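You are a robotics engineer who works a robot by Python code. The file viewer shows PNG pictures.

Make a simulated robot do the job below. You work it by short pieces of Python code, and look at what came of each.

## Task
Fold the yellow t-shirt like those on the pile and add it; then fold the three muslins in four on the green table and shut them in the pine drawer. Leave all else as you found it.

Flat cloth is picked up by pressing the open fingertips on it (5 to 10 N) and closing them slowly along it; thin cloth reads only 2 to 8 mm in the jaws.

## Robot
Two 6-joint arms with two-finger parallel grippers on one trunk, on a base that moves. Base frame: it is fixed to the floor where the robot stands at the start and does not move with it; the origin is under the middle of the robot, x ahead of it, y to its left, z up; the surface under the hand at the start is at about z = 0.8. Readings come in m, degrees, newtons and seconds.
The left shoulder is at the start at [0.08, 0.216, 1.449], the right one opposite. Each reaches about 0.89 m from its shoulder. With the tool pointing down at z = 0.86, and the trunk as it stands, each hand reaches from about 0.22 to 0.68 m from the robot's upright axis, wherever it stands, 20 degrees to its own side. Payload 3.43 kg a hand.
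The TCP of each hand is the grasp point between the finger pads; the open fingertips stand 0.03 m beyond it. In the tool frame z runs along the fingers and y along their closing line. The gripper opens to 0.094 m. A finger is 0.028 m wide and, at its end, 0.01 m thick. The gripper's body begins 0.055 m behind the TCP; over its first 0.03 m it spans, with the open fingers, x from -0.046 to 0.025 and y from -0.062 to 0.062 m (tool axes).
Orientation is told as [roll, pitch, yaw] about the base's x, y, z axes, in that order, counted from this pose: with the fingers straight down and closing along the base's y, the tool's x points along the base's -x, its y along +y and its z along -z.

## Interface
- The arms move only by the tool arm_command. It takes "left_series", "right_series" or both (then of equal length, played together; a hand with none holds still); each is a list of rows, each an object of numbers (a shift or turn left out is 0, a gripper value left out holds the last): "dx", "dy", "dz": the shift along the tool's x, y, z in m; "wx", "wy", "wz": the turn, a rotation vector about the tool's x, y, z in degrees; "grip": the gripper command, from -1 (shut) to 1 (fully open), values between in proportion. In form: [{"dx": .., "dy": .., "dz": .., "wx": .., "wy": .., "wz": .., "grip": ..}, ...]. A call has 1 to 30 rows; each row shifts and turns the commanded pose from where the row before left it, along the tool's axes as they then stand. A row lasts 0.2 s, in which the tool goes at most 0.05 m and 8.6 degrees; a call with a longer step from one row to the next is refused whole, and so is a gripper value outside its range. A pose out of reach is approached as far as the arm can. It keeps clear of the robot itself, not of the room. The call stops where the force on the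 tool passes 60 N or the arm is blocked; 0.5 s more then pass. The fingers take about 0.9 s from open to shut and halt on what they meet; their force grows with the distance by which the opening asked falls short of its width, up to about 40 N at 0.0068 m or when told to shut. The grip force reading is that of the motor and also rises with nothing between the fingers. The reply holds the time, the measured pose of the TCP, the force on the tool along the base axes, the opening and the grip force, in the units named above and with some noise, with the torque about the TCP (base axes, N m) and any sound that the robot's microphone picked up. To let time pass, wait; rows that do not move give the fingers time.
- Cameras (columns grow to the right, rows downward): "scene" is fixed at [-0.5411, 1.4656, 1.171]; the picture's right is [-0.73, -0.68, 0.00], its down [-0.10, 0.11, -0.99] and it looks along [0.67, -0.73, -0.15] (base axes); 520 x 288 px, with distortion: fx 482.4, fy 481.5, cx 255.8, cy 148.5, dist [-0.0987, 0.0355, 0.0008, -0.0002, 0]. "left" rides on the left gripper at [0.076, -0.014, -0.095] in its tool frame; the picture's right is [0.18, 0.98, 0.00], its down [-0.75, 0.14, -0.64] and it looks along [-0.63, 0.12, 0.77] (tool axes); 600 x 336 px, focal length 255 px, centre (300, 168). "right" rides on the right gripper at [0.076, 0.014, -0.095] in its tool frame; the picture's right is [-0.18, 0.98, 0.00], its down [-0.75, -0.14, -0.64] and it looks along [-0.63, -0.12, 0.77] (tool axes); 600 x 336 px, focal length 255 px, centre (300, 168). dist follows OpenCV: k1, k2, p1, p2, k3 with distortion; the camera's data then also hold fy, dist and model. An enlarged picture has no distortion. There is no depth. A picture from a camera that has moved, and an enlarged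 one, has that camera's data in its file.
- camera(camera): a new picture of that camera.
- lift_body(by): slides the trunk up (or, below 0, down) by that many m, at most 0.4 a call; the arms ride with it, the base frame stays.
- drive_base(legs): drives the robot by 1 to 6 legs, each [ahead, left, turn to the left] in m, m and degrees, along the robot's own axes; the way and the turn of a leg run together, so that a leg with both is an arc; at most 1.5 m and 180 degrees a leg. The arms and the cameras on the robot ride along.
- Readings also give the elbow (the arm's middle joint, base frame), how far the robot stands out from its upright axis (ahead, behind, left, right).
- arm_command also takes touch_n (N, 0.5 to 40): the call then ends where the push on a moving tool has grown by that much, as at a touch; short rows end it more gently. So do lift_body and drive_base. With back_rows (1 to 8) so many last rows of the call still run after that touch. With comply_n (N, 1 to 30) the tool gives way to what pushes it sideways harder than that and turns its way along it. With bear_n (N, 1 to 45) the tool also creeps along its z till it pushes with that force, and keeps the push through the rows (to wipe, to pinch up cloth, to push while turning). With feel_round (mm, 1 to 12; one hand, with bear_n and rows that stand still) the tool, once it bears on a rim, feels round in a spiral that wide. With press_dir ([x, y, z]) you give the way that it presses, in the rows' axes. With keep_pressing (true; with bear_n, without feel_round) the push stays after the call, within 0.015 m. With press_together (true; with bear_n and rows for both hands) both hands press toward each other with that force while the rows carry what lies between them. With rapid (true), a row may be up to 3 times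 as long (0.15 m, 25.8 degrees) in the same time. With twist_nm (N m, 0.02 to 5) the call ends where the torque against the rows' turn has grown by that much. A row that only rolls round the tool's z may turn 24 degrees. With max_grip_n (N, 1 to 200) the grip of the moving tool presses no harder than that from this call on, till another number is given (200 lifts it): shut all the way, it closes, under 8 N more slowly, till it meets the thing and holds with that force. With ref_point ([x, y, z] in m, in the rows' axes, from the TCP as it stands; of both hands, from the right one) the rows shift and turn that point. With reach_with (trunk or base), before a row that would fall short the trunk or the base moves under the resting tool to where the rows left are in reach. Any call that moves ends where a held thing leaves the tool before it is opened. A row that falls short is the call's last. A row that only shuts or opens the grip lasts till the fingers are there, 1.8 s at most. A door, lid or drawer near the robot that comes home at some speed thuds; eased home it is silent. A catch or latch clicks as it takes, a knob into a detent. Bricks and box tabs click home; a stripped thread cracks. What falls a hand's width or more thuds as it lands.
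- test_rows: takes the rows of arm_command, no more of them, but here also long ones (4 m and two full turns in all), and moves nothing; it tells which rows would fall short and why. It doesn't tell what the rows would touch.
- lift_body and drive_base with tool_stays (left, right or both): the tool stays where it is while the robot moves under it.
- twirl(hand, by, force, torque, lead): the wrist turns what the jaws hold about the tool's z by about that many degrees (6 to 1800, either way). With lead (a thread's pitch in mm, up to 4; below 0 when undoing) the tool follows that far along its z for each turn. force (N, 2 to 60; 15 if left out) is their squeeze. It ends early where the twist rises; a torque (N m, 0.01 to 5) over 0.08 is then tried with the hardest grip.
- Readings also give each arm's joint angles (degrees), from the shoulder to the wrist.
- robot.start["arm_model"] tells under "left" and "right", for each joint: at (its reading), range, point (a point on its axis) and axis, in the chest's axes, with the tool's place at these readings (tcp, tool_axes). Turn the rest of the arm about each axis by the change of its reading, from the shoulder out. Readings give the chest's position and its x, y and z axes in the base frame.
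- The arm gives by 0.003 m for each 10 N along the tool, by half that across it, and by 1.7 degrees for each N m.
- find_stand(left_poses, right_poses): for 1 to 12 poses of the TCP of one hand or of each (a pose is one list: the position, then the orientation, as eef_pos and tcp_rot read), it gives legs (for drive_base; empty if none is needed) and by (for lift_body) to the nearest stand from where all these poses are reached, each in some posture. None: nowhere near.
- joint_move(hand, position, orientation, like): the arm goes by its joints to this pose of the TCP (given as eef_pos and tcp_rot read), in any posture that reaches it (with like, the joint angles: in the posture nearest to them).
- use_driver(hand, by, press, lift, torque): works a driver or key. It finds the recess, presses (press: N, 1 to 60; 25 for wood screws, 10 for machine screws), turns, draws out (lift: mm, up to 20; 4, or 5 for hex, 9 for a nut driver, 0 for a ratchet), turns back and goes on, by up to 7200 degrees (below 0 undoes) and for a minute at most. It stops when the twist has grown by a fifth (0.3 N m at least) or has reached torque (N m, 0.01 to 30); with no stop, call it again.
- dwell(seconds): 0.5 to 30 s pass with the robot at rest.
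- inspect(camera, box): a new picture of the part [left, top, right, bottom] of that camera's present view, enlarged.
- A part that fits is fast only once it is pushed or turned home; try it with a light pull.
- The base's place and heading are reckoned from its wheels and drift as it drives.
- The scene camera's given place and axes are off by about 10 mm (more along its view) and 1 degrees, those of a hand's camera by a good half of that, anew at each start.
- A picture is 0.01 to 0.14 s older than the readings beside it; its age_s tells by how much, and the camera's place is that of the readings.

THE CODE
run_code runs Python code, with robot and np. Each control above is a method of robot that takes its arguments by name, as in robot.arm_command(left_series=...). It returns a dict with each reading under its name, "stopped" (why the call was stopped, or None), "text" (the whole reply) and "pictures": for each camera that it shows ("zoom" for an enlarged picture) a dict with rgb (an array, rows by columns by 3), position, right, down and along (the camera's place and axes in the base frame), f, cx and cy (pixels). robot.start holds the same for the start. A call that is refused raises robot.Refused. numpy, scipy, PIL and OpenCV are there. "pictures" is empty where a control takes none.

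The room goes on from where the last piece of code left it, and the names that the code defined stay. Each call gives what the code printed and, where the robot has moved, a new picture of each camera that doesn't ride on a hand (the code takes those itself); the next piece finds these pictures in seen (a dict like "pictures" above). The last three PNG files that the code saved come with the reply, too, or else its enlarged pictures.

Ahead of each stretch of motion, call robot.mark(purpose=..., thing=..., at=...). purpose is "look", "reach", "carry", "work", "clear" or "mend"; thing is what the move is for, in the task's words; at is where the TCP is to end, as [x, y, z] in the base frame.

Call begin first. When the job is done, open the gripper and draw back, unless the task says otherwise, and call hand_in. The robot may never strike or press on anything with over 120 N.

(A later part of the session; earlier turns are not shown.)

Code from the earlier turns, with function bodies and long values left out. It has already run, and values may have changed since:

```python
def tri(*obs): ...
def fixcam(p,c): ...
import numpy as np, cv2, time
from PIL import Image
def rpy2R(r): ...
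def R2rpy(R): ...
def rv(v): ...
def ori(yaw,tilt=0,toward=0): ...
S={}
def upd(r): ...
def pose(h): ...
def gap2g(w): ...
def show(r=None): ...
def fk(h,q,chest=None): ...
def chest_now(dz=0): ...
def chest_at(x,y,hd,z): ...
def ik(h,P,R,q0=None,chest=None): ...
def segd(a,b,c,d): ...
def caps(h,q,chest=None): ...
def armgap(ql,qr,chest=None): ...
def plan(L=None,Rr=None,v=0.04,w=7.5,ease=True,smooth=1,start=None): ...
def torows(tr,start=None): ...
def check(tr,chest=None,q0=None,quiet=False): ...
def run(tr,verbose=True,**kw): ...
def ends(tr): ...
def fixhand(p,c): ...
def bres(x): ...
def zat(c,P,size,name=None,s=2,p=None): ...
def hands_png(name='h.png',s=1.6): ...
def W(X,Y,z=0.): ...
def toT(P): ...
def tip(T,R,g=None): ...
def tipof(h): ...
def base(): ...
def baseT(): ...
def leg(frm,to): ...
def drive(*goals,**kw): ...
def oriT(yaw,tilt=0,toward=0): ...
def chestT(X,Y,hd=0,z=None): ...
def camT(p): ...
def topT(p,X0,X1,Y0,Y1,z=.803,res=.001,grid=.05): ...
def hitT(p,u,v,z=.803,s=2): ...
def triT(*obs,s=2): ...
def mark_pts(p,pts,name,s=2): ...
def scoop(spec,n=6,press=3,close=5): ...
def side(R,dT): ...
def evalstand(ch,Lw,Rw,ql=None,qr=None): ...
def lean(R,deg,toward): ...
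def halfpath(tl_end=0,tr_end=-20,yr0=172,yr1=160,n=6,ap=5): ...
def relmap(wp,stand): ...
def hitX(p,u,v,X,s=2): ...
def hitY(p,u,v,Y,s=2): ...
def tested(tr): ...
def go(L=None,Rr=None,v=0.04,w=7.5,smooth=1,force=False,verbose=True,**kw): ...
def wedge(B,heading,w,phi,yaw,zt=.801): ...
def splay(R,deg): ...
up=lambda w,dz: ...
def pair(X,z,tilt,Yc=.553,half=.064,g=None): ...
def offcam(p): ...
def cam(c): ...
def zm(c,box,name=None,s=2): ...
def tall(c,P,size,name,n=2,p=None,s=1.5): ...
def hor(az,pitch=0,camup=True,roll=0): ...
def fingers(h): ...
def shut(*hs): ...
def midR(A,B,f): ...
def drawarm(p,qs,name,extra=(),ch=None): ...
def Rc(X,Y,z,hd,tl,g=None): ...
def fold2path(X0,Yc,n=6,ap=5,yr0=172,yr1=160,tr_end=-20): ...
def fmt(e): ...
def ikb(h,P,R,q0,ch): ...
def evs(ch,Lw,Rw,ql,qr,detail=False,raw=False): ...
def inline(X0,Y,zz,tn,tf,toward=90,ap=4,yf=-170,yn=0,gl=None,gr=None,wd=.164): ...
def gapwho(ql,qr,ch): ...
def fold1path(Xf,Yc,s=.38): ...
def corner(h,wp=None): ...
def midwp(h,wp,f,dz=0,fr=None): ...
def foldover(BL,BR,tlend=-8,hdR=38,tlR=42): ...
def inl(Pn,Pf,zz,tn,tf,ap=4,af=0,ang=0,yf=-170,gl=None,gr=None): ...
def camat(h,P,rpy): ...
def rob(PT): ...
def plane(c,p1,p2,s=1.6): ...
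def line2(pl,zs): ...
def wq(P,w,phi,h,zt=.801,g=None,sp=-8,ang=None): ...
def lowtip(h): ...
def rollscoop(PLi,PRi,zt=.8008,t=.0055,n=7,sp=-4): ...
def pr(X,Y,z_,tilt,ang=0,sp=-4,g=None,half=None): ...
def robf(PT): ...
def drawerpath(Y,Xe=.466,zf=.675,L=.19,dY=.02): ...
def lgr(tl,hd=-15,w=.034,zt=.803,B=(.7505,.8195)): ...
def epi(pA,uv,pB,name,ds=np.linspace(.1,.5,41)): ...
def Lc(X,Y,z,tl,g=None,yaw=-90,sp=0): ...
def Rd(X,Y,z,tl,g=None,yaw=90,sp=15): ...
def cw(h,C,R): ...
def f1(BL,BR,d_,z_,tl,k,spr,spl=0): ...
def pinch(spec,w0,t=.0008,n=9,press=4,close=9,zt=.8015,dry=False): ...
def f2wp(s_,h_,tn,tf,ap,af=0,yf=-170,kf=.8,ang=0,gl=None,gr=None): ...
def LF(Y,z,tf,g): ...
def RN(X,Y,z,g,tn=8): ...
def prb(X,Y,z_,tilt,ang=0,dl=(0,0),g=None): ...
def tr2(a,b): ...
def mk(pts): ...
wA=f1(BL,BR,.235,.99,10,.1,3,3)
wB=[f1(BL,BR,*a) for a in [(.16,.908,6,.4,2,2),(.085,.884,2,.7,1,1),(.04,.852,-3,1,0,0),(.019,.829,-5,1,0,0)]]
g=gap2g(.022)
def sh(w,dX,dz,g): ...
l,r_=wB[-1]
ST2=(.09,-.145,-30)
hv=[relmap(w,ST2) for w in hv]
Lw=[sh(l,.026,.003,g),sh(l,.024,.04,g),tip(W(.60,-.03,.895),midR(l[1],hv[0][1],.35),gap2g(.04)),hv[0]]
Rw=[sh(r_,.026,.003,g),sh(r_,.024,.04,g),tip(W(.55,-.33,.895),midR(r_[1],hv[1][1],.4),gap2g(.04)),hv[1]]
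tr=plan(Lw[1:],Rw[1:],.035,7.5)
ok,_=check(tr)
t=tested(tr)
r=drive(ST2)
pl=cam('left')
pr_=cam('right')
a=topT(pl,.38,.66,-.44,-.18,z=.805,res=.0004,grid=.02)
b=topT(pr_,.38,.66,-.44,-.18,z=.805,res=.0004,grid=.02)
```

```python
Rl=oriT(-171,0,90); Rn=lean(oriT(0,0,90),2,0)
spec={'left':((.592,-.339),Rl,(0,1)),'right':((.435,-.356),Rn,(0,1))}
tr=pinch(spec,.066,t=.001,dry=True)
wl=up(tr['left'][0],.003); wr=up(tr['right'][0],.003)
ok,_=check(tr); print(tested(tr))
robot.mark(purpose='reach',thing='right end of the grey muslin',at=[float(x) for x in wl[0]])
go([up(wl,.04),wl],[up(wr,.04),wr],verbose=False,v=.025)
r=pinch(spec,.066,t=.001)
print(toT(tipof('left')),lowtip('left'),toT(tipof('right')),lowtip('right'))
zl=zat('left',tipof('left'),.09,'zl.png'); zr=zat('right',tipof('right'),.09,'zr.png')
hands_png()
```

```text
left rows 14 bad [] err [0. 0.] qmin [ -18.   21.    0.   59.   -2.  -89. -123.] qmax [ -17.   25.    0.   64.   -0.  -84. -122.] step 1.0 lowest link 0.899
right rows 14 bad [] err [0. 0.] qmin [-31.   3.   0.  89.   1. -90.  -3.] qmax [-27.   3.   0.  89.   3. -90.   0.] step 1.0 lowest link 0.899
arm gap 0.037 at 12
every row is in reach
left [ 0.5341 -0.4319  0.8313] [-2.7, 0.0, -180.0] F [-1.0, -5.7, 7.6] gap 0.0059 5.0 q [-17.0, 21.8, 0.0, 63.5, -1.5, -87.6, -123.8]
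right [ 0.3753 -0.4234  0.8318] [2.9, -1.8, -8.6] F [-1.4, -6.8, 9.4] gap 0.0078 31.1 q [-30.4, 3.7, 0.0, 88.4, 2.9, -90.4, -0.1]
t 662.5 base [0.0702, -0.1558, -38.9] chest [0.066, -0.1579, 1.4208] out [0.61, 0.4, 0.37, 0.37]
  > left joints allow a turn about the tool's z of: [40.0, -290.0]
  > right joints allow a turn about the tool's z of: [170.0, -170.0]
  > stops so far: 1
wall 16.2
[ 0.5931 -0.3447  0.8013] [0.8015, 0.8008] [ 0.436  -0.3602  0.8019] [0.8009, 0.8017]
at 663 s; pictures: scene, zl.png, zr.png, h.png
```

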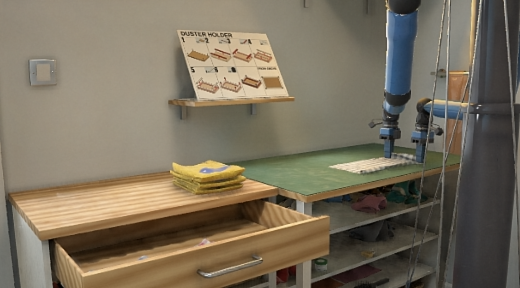

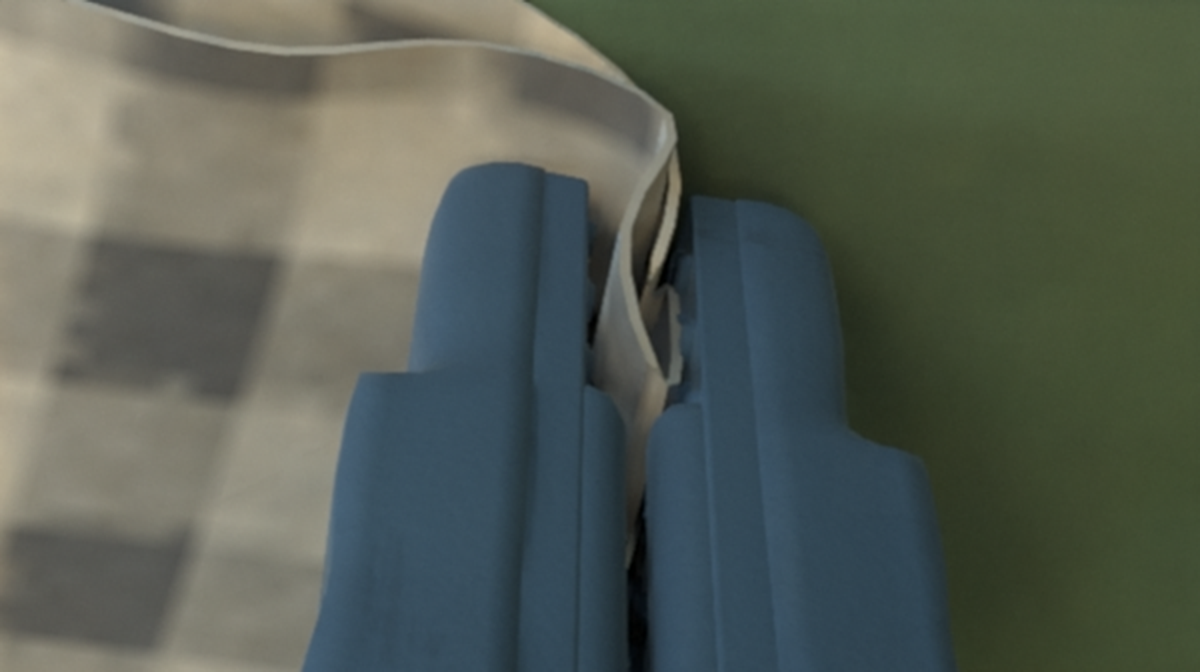

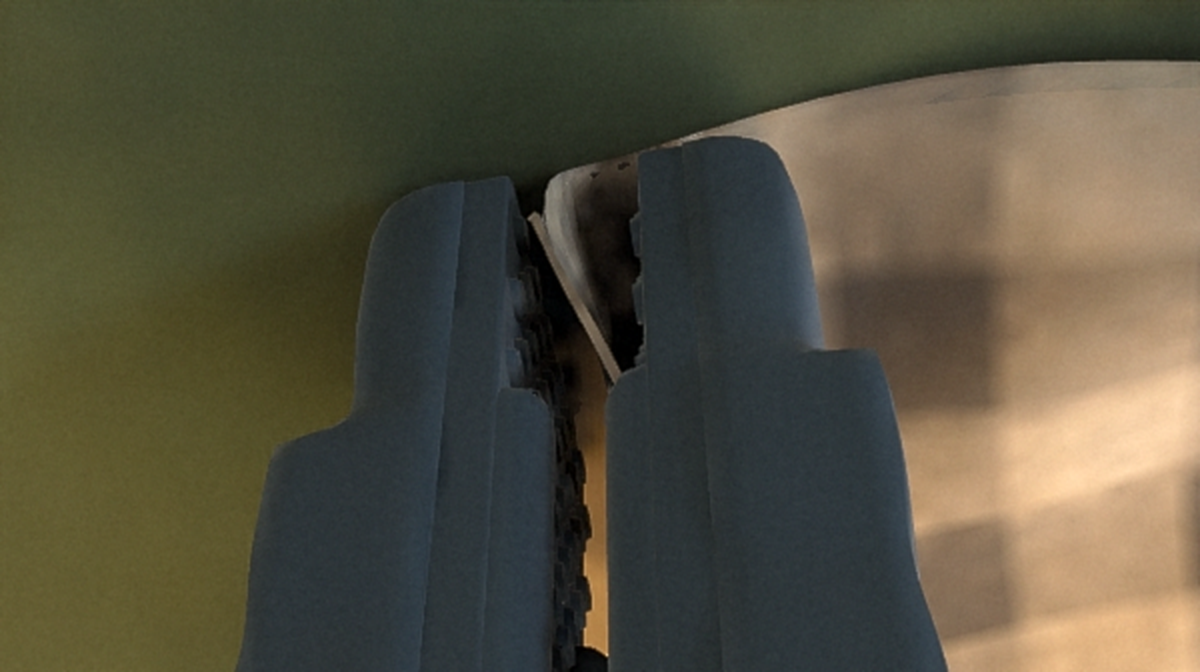

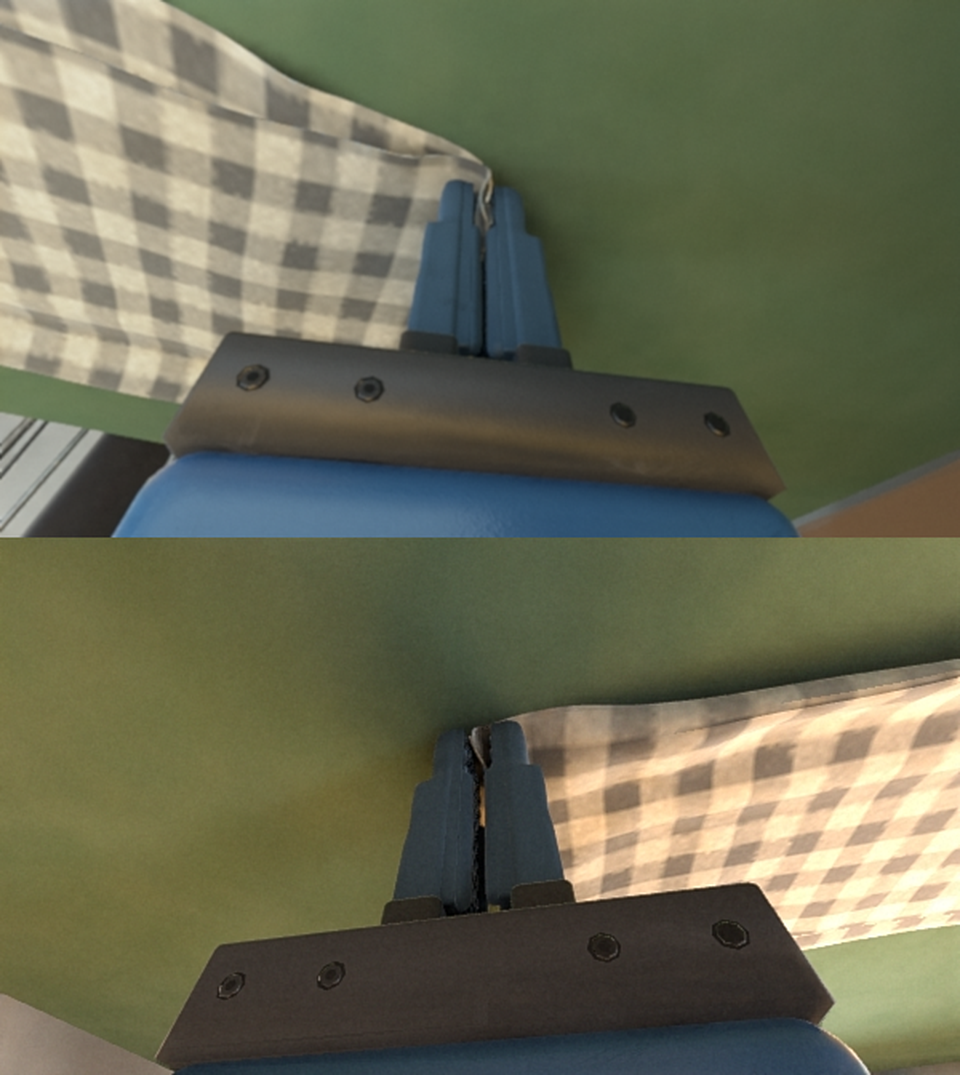

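```python
N0=toT(tipof('right'))[:2];F0=toT(tipof('left'))[:2]
N1=np.array([.437,-.038]);F1=np.array([.595,-.059])
P1=[f2wp(*a,kf=.85) for a in [(.04,.04,3,1,5),(.13,.095,3,-4,9)]]
ql=np.array(S['left_joint angles']);qr=np.array(S['right_joint angles'])
print(evs(chestT(*baseT()),[p[0] for p in P1],[p[1] for p in P1],ql,qr,detail=True))
for tn in (6,0,-8,-15):
    P3=[f2wp(*a,kf=.85) for a in [(.8,.065,3,-16,11,-2,-169),(.93,.032,(tn+3)/2,-30,12,-2,-170),(1,.015,tn,-42,12,-2,-170)]]
    print(tn,evs(chestT(.093,.02,-30.2),[p[0] for p in P3],[p[1] for p in P3],ql,qr,detail=True))
```

```text
[[   0.       0.       0.044  -16.      18.      76.      -1.     -95.    -124.     -32.       1.      99.       3.     -95.       2.   ]
 [   0.       0.       0.057  -12.      13.      91.       3.    -102.    -127.     -37.       0.     110.       2.    -101.       7.   ]]
e[0. 0.] gap0.044@0 elb[76. 99.] wr[-102. -101.] roll[127.   7.]
[[   0.       0.       0.064   -3.       7.      94.      14.     -93.    -134.     -45.      -0.     105.       0.     -93.      15.   ]
 [   0.       0.       0.078    9.      -0.      93.      29.     -84.    -149.     -51.       0.      98.      -0.     -85.      20.   ]
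 [   0.       0.       0.085   19.      -2.      87.      42.     -80.    -163.     -53.       1.      94.       1.     -81.      23.   ]]
6 e[0. 0.] gap0.064@0 elb[87. 94.] wr[-93. -93.] roll[163.  23.]
[[   0.       0.       0.064   -3.       7.      94.      14.     -93.    -134.     -45.      -0.     105.       0.     -93.      15.   ]
 [   0.       0.       0.075    9.      -0.      93.      29.     -84.    -149.     -53.       1.      97.      -3.     -87.      22.   ]
 [   0.       0.       0.078   19.      -2.      87.      42.     -80.    -163.     -57.       3.      92.      -5.     -84.      27.   ]]
0 e[0. 0.] gap0.064@0 elb[87. 92.] wr[-93. -93.] roll[163.  27.]
[[   0.       0.       0.064   -3.       7.      94.      14.     -93.    -134.     -45.      -0.     105.       0.     -93.      15.   ]
 [   0.       0.       0.061    9.      -0.      93.      29.     -84.    -149.     -55.       2.      96.      -7.     -88.      25.   ]
 [   0.       0.       0.045   19.      -2.      87.      42.     -80.    -163.     -61.       5.      88.     -13.     -88.      32.   ]]
-8 e[0. 0.] gap0.045@2 elb[87. 88.] wr[-93. -93.] roll[163.  32.]
[[   0.       0.       0.064   -3.       7.      94.      14.     -93.    -134.     -45.      -0.     105.       0.     -93.      15.   ]
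 [   0.       0.       0.047    9.      -0.      93.      29.     -84.    -149.     -57.       3.      95.     -11.     -90.      27.   ]
 [   0.       0.       0.017   19.      -2.      87.      42.     -80.    -163.     -64.       8.      84.     -19.     -91.      35.   ]]
-15 e[0. 0.] gap0.017@2 elb[87. 84.] wr[-93. -93.] roll[163.  35.]
at 663 s; pictures: none, as the robot has not moved
```

```python
robot.mark(purpose='work',thing='grey muslin, second fold',at=[float(x) for x in W(.595,-.059,.85)])
r=go([p[0] for p in P1],[p[1] for p in P1],v=.025,verbose=False)
print(S['left_finger_gap'],S['left_finger_force'],S['right_finger_gap'],S['right_finger_force'])
hands_png('h0.png')
r=drive((.093,.019,-30.2)); print(r['stopped'])
print(toT(tipof('left')),toT(tipof('right')))
pl=cam('left');pr_=cam('right')
a=topT(pl,.38,.68,-.28,.04,z=.805,res=.0005,grid=.02); b=topT(pr_,.38,.68,-.28,.04,z=.805,res=.0005,grid=.02)
Image.fromarray(np.hstack([a,b])).save('t.png')
zs=zat('scene',W(.52,-.13,.84),.2,'s.png')
```

```text
0.0027 39.7 0.0023 8.4
left [ 0.5642 -0.2273  0.9123] [3.2, -1.1, -178.6] F [-0.5, -0.5, -0.1] gap 0.0027 40.1 q [-11.4, 13.3, 0.0, 90.6, 2.8, -102.0, -127.3]
right [ 0.4016 -0.2178  0.9275] [3.4, -9.1, -8.7] F [0.9, -0.4, -0.9] gap 0.0023 9.0 q [-37.2, 0.2, 0.0, 109.3, 2.4, -100.0, 7.0]
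t 666.4 base [0.094, 0.0034, -39.4] chest [0.0924, 0.0055, 1.4208] out [0.58, 0.38, 0.33, 0.36]
  > stops so far: 1
baseT [  0.0924   0.0176 -30.7   ]
None
[ 0.5918 -0.1411  0.8824] [ 0.4347 -0.1528  0.8979]
at 667 s; pictures: scene, h0.png, t.png, s.png
```

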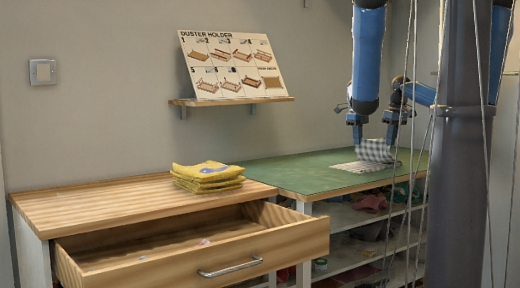

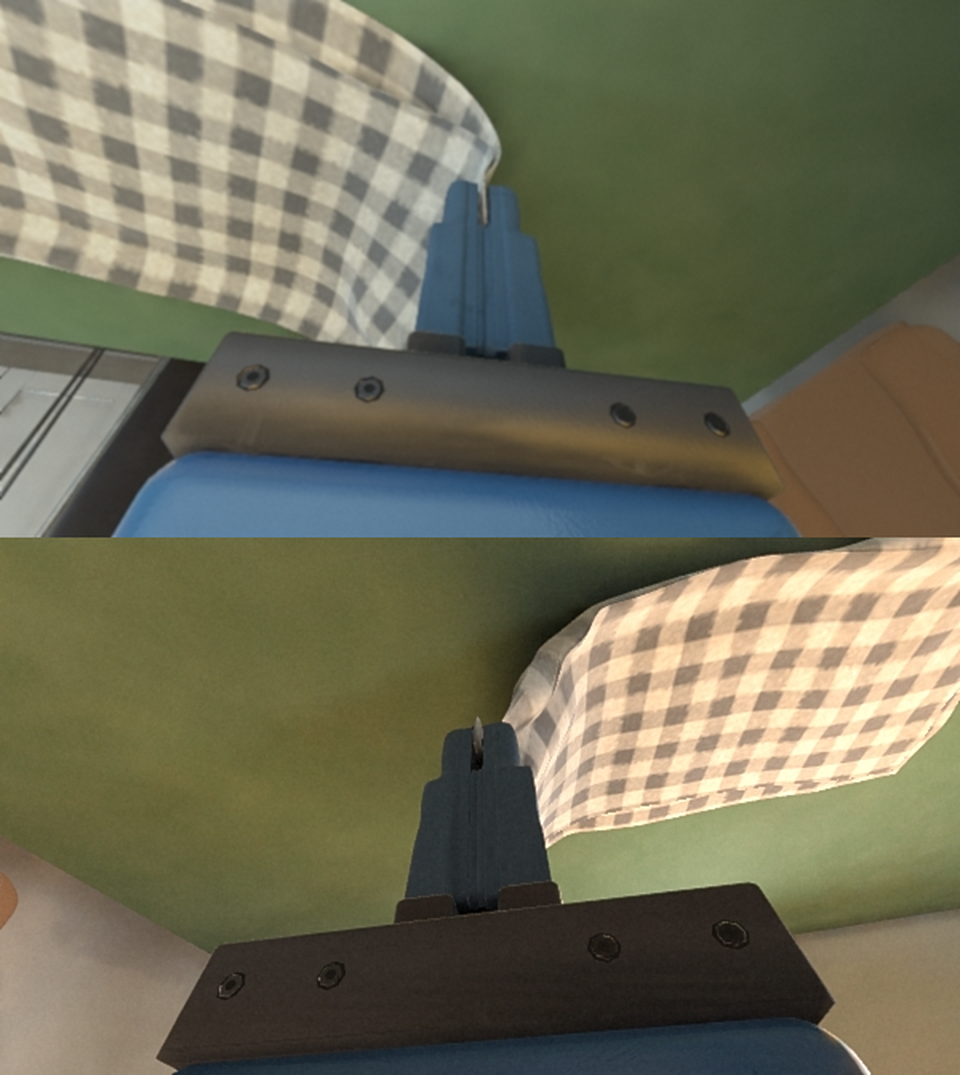

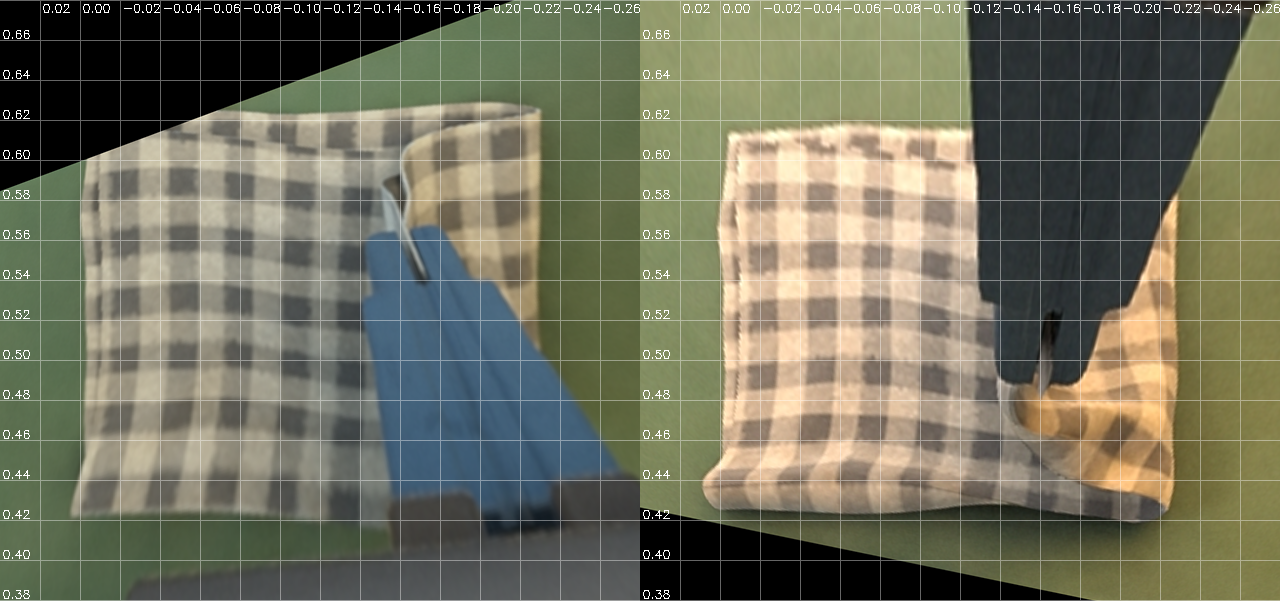

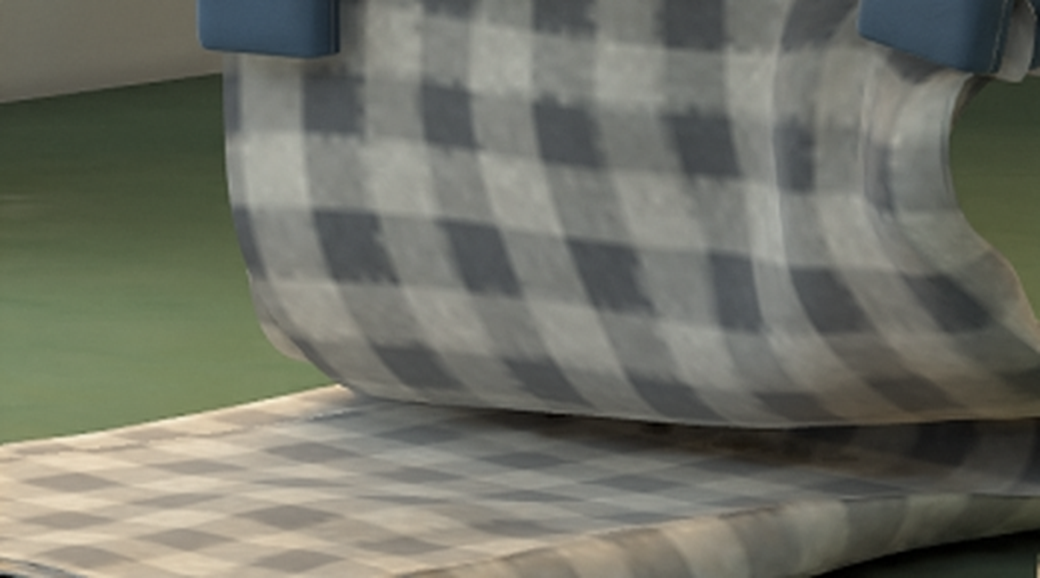

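```python
zs=zat('scene',W(.50,-.15,.875),.19,'s.png')
zr=zat('right',tipof('right')-[0,0,.02],.14,'zr.png'); zl=zat('left',tipof('left')-[0,0,.01],.12,'zl.png')
```

```text
at 667 s; pictures: s.png, zr.png, zl.png
```

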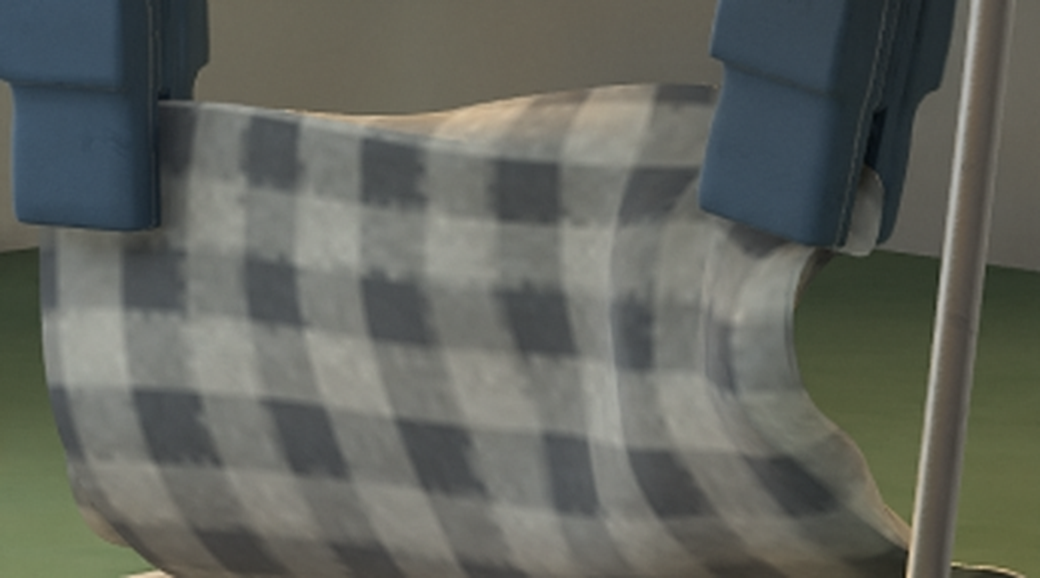

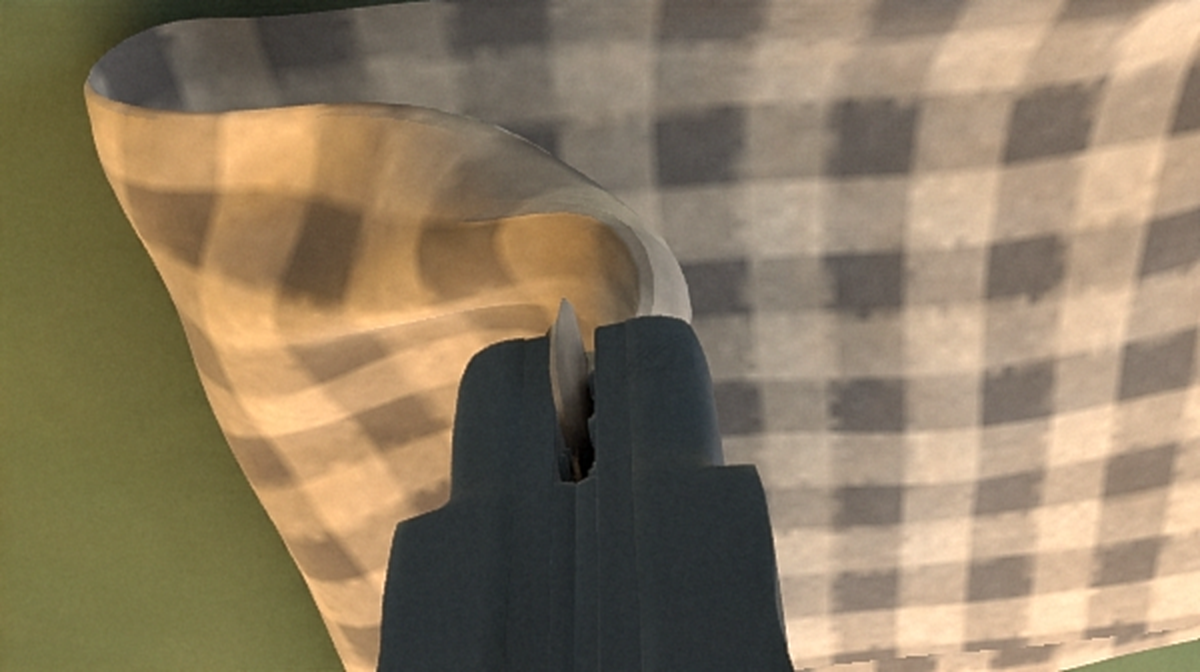

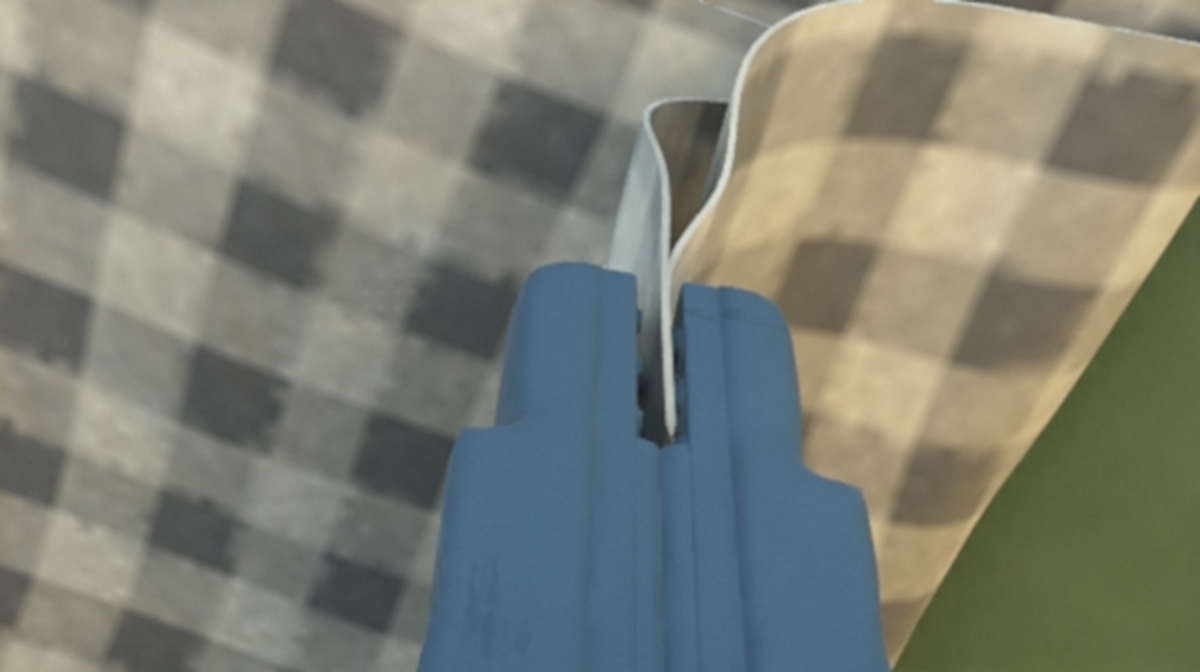

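```python
N1=np.array([.437,-.041]);F1=np.array([.597,-.061])
P3=[f2wp(*a,kf=.85) for a in [(.8,.066,2,-16,11,-2,-169),(.93,.033,-1,-30,12,-2,-170),(1,.016,-4,-42,12,-2,-170)]]
robot.mark(purpose='work',thing='grey muslin, second fold',at=[float(x) for x in P3[-1][0][0]])
r=go([p[0] for p in P3],[p[1] for p in P3],v=.018,w=5)
print(toT(tipof('left')),toT(tipof('right')))
zs=zat('scene',W(.52,-.07,.83),.16,'s.png')
hands_png()
```

```text
left rows 10 bad [] err [0. 0.] qmin [  -9.   -1.    0.   87.    6.  -99. -163.] qmax [  19.   11.    0.   94.   42.  -80. -129.] step 5.0 lowest link 0.882
right rows 10 bad [] err [0. 0.] qmin [-59.   0.   0.  90.  -9. -98.   9.] qmax [-40.   4.   0. 108.   1. -86.  29.] step 3.0 lowest link 0.917
arm gap 0.059 at 0
right hand would fall short: row 9 (row 9: the arm would meet the robot's body; short by 0.009 m and 1.0 degrees; no clear posture reaches the last pose from here; it does with the base 0.0 m ahead and 0.1 to the left; it does with the tool turned by [15.0, -2.0, 3.0] degrees about the base axes; with reach_with the robot looks for a place from which the rows are in reach)
Traceback (most recent call last):
  File "code260", line 5, in <module>
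    r=go([p[0] for p in P3],[p[1] for p in P3],v=.018,w=5)
  File "code44", line 12, in go
    raise Exception('plan not reachable')
Exception: plan not reachable
at 667 s; pictures: scene
```

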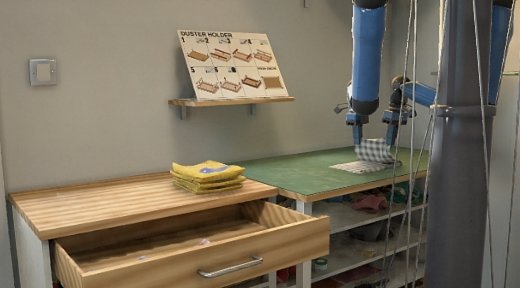

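```python
P3=[f2wp(*a,kf=.85) for a in [(.8,.066,3,-16,11,-2,-169),(.93,.033,3,-30,12,-2,-170),(1,.016,3,-42,12,-2,-170)]]
r=go([p[0] for p in P3],[p[1] for p in P3],v=.018,w=5)
print(toT(tipof('left')),toT(tipof('right')))
zs=zat('scene',W(.52,-.07,.83),.16,'s.png')
hands_png()
```

```text
left rows 10 bad [] err [0. 0.] qmin [  -9.   -1.    0.   87.    6.  -99. -163.] qmax [  19.   11.    0.   94.   42.  -80. -129.] step 5.0 lowest link 0.882
right rows 10 bad [] err [0. 0.] qmin [-55.  -0.   0.  93.  -2. -98.   9.] qmax [-40.   2.   0. 108.   2. -83.  24.] step 2.0 lowest link 0.917
arm gap 0.059 at 0
left [ 0.584  -0.1321  0.8418] [41.2, -8.6, 178.6] F [-4.0, -1.8, 0.3] gap 0.0027 40.0 q [19.0, -1.5, 0.0, 86.7, 42.0, -80.4, -163.5]
right [ 0.4191 -0.109   0.851 ] [3.1, -11.9, -8.8] F [1.7, -0.5, 0.0] gap 0.0023 9.1 q [-54.9, 2.4, 0.0, 92.6, -2.1, -82.9, 24.2]
t 668.9 base [0.094, 0.0032, -39.4] chest [0.0921, 0.0035, 1.4208] out [0.51, 0.38, 0.39, 0.36]
  > left joints allow a turn about the tool's z of: [0.0, -330.0]
  > right joints allow a turn about the tool's z of: [140.0, -190.0]
  > stops so far: 1
wall 13.2
[ 0.5964 -0.0623  0.8195] [ 0.4369 -0.0427  0.8217]
at 669 s; pictures: scene, s.png, h.png
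```

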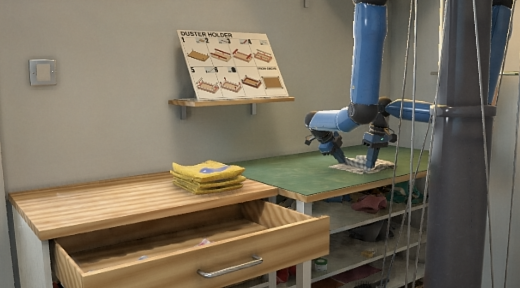

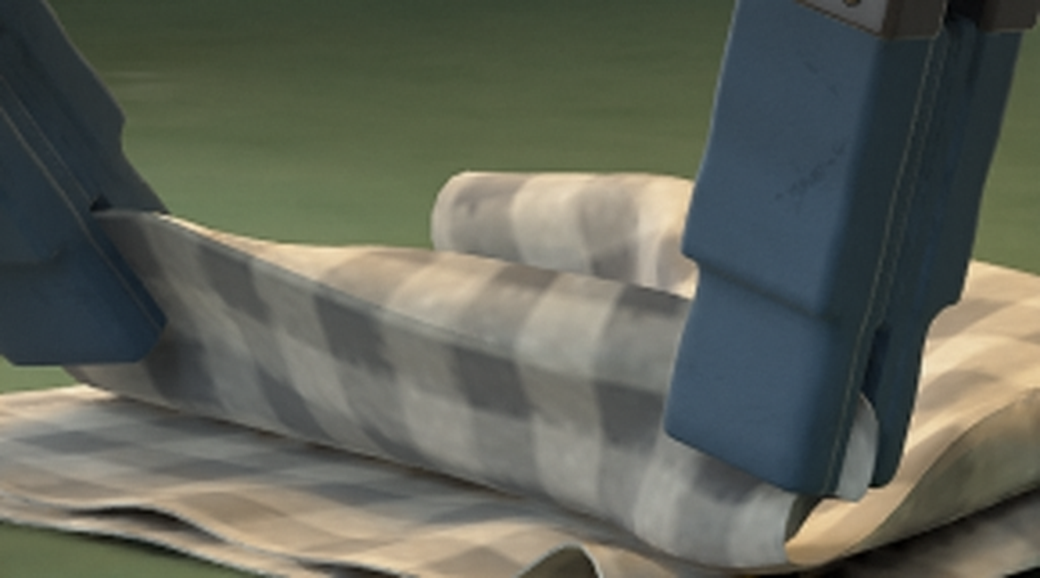

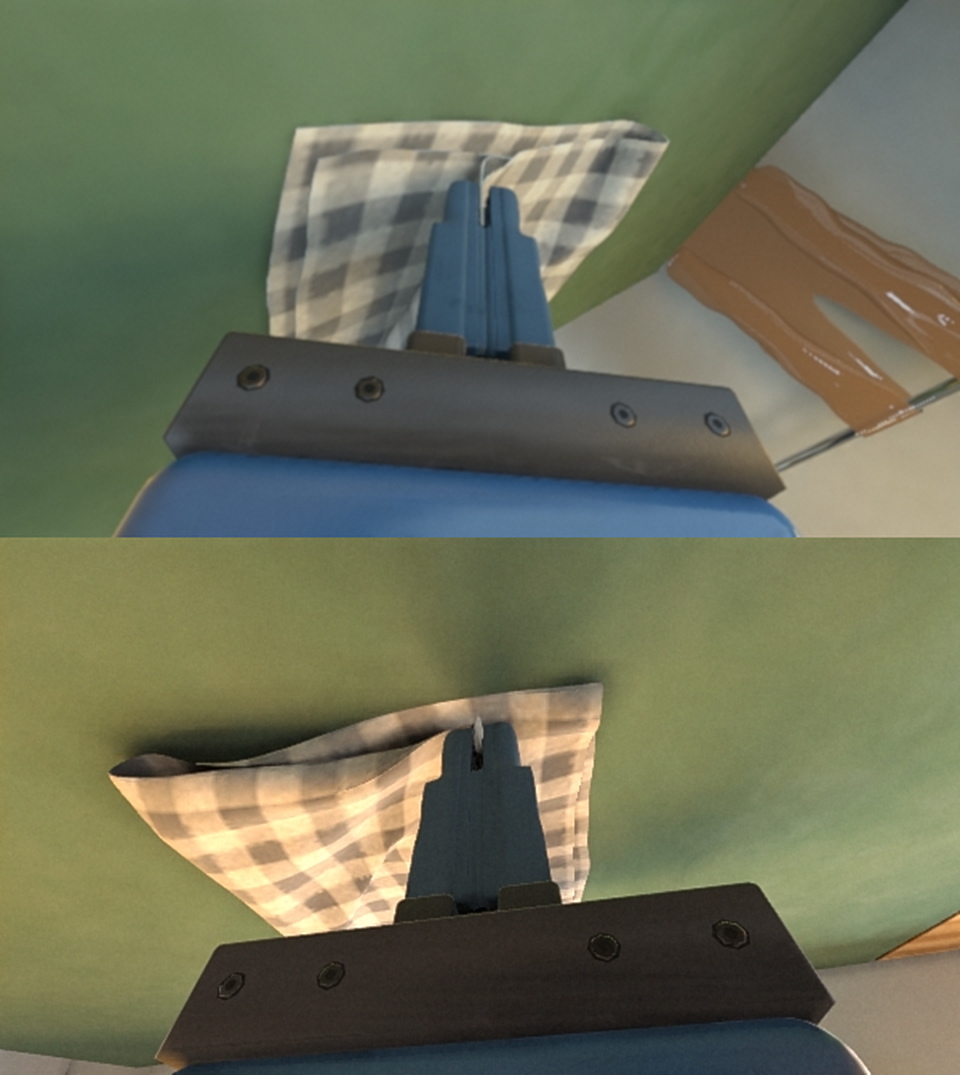

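```python
def LF(Y,z,tf,g): return inl(N1,(.598,Y),z,8,tf,ap=12,af=-2,yf=-170,gl=g)[0]
gL=gap2g(.015);gR=gap2g(.02)
Lw=[LF(-.060,.821,-42,gL),LF(-.058,.821,-42,gL),LF(-.028,.821,-42,gL),LF(.0,.823,-39,gL),LF(.016,.87,-22,gap2g(.03))]
Rw=[RN(.436,-.041,.822,gR,3),RN(.435,-.039,.822,gR,4),RN(.433,-.022,.823,gR,9),RN(.432,-.007,.828,gR,13),RN(.43,-.02,.885,gap2g(.04),9)]
tr=plan(Lw,Rw,.015,7); ok,_=check(tr); t=tested(tr); print(t)
if ok and 'short' not in t:
    robot.mark(purpose='clear',thing='grey muslin',at=[float(x) for x in Lw[-1][0]])
    r=go(Lw[:2],Rw[:2],v=.002,verbose=False)
    print(S['left_finger_gap'],S['right_finger_gap'])
    r=go(Lw[2:],Rw[2:],v=.014,verbose=False)
    zs=zat('scene',W(.53,-.07,.82),.19,'s.png')
    pl=cam('left');pr_=cam('right')
    a=topT(pl,.38,.68,-.26,.06,z=.808,res=.0005,grid=.02); b=topT(pr_,.38,.68,-.26,.06,z=.808,res=.0005,grid=.02)
    Image.fromarray(np.hstack([a,b])).save('t.png')
    hands_png()
```

```text
left rows 10 bad [] err [0. 0.] qmin [  20.   -3.    0.   87.   22.  -99. -168.] qmax [  27.   -2.    0.  104.   42.  -81. -156.] step 4.0 lowest link 0.883
right rows 10 bad [] err [0. 0.] qmin [-55.   1.   0.  93.  -1. -91.  23.] qmax [-55.   2.   0. 104.   6. -80.  24.] step 3.0 lowest link 0.917
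arm gap 0.069 at 9
every row is in reach
0.0148 0.0207
at 673 s; pictures: scene, s.png, t.png, h.png
```

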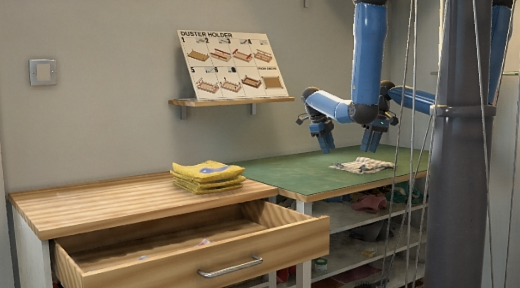

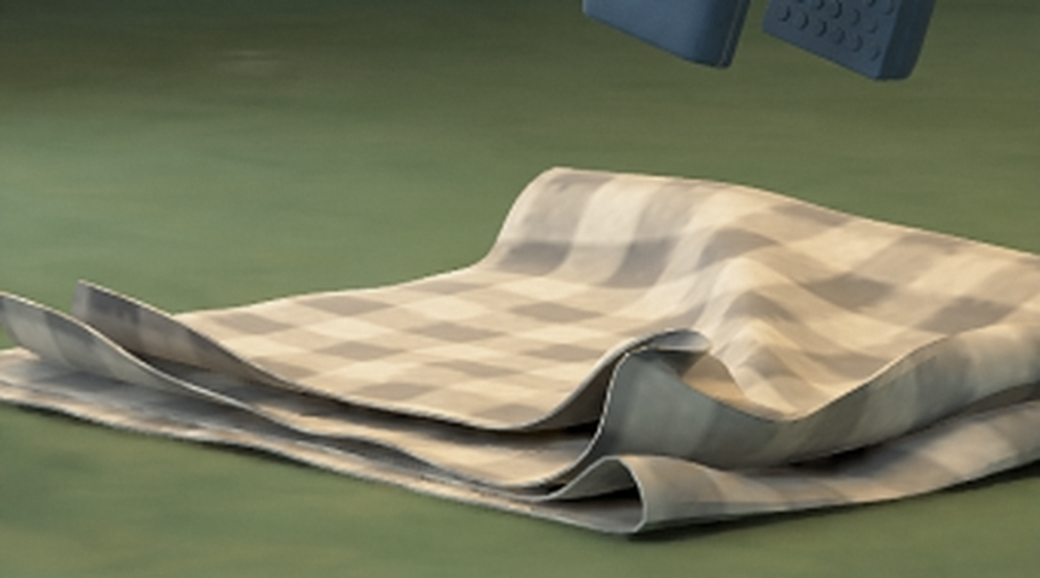

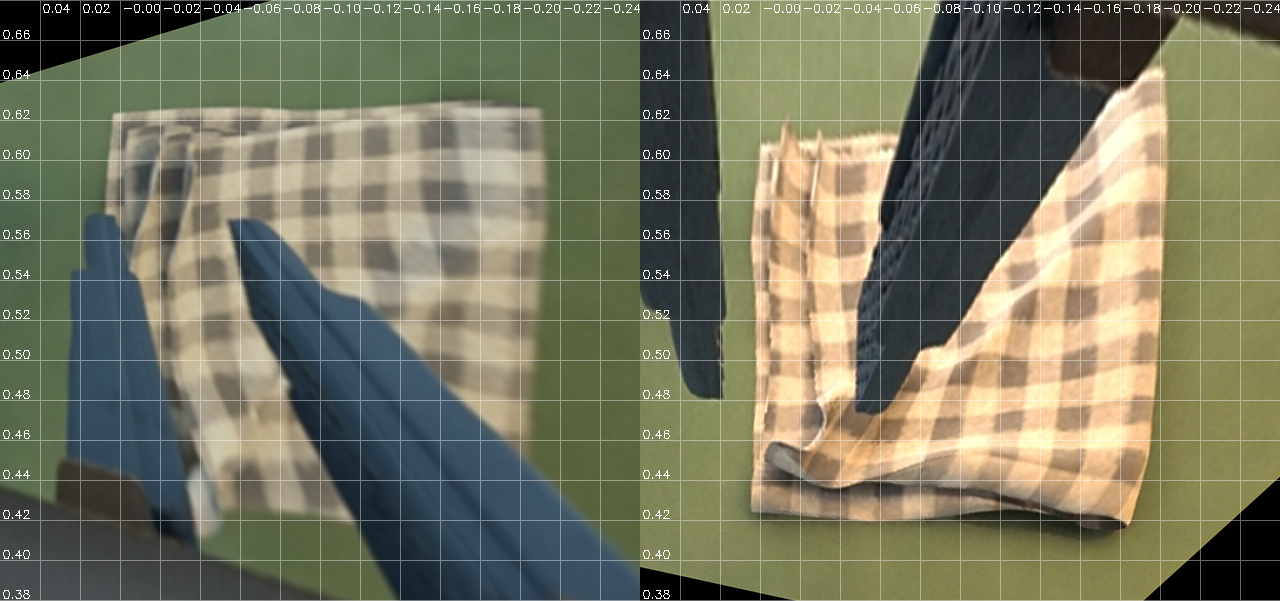

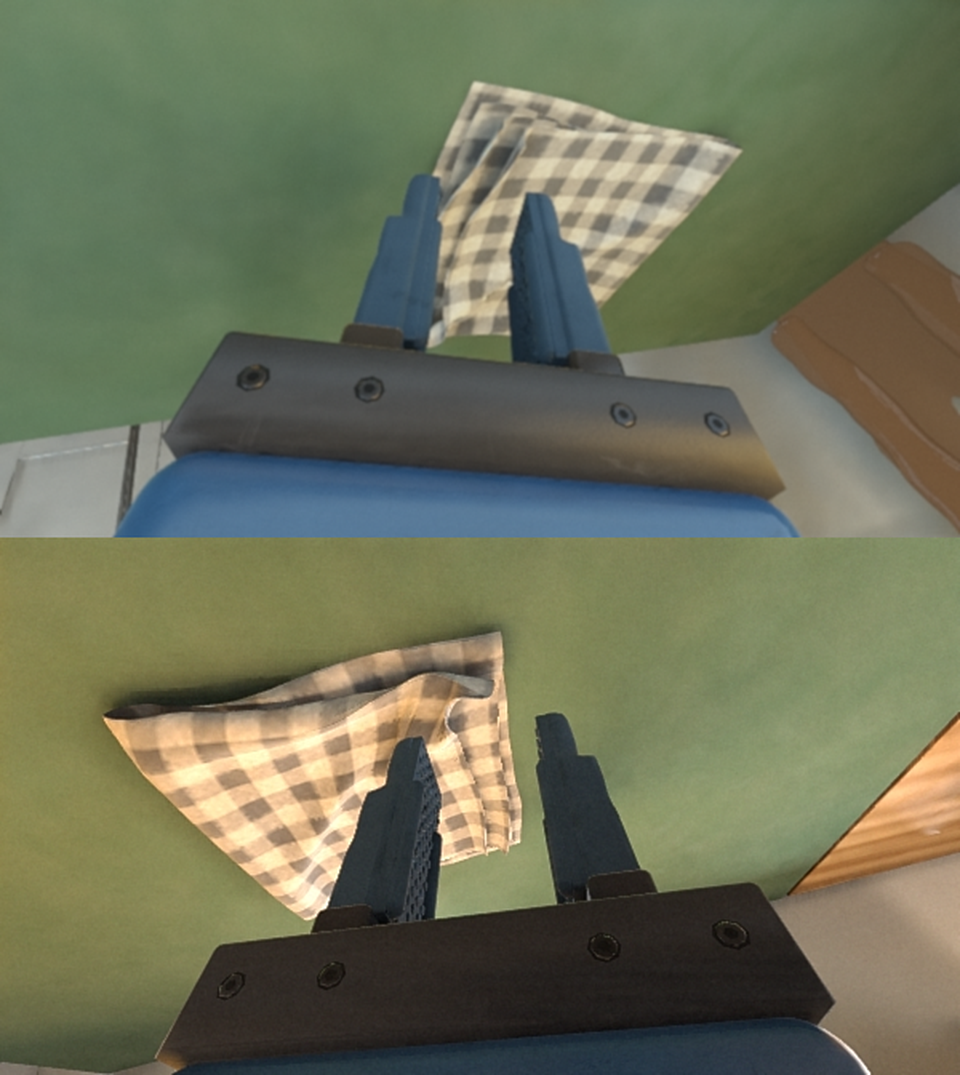

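```python
ANG=-2.
Rl=splay(oriT(-90+ANG,0,0),-4); Rr=splay(oriT(90+ANG,0,0),-4)
spec={'left':((.470,-.039),Rl,(1,0)),'right':((.464,-.165),Rr,(1,0))}
tr=pinch(spec,.066,t=.0022,zt=.8032,dry=True); lw=tr['left'][0]; rw=tr['right'][0]
check(tr); print(tested(tr))
l0=pose('left');r0=pose('right')
lm=tip(W(.52,.012,.89),midR(l0[1],lw[1],.5),gap2g(.05)); rm=tip(W(.43,-.135,.89),midR(r0[1],rw[1],.6),gap2g(.05))
Lw=[lm,up(lw,.06)];Rw=[rm,up(rw,.06)]
tr2_=plan(Lw,Rw,.04,7.5); ok,_=check(tr2_); t=tested(tr2_); print(t)
if ok and 'short' not in t:
    robot.mark(purpose='reach',thing='folded grey muslin',at=[float(x) for x in lw[0]])
    run(tr2_,False)
    pl=cam('left');pr_=cam('right')
    a=topT(pl,.38,.68,-.26,.06,z=.81,res=.0005,grid=.02); b=topT(pr_,.38,.68,-.26,.06,z=.81,res=.0005,grid=.02)
    Image.fromarray(np.hstack([a,b])).save('t.png')
    hands_png()
```

```text
left rows 14 bad [] err [0. 0.] qmin [-18. -17.   0. 107.   0. -88. -47.] qmax [-14. -15.   0. 109.   2. -87. -43.] step 1.0 lowest link 0.9
right rows 14 bad [] err [0. 0.] qmin [-35.   3.   0.  84.   4. -90. -84.] qmax [-35.   7.   0.  89.   4. -88. -84.] step 1.0 lowest link 0.9
arm gap 0.045 at 1
every row is in reach
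left rows 14 bad [] err [0. 0.] qmin [ -18.  -18.    0.  107.    2.  -99. -149.] qmax [ 19.  -4.   0. 122.  21. -97. -43.] step 11.0 lowest link 0.96
right rows 14 bad [] err [0. 0.] qmin [ -52.    1.    0.  100.    4. -102.  -83.] qmax [-35.   3.   0. 106.   8. -92.  15.] step 9.0 lowest link 0.96
arm gap 0.045 at 13
every row is in reach
at 676 s; pictures: scene, t.png, h.png
```

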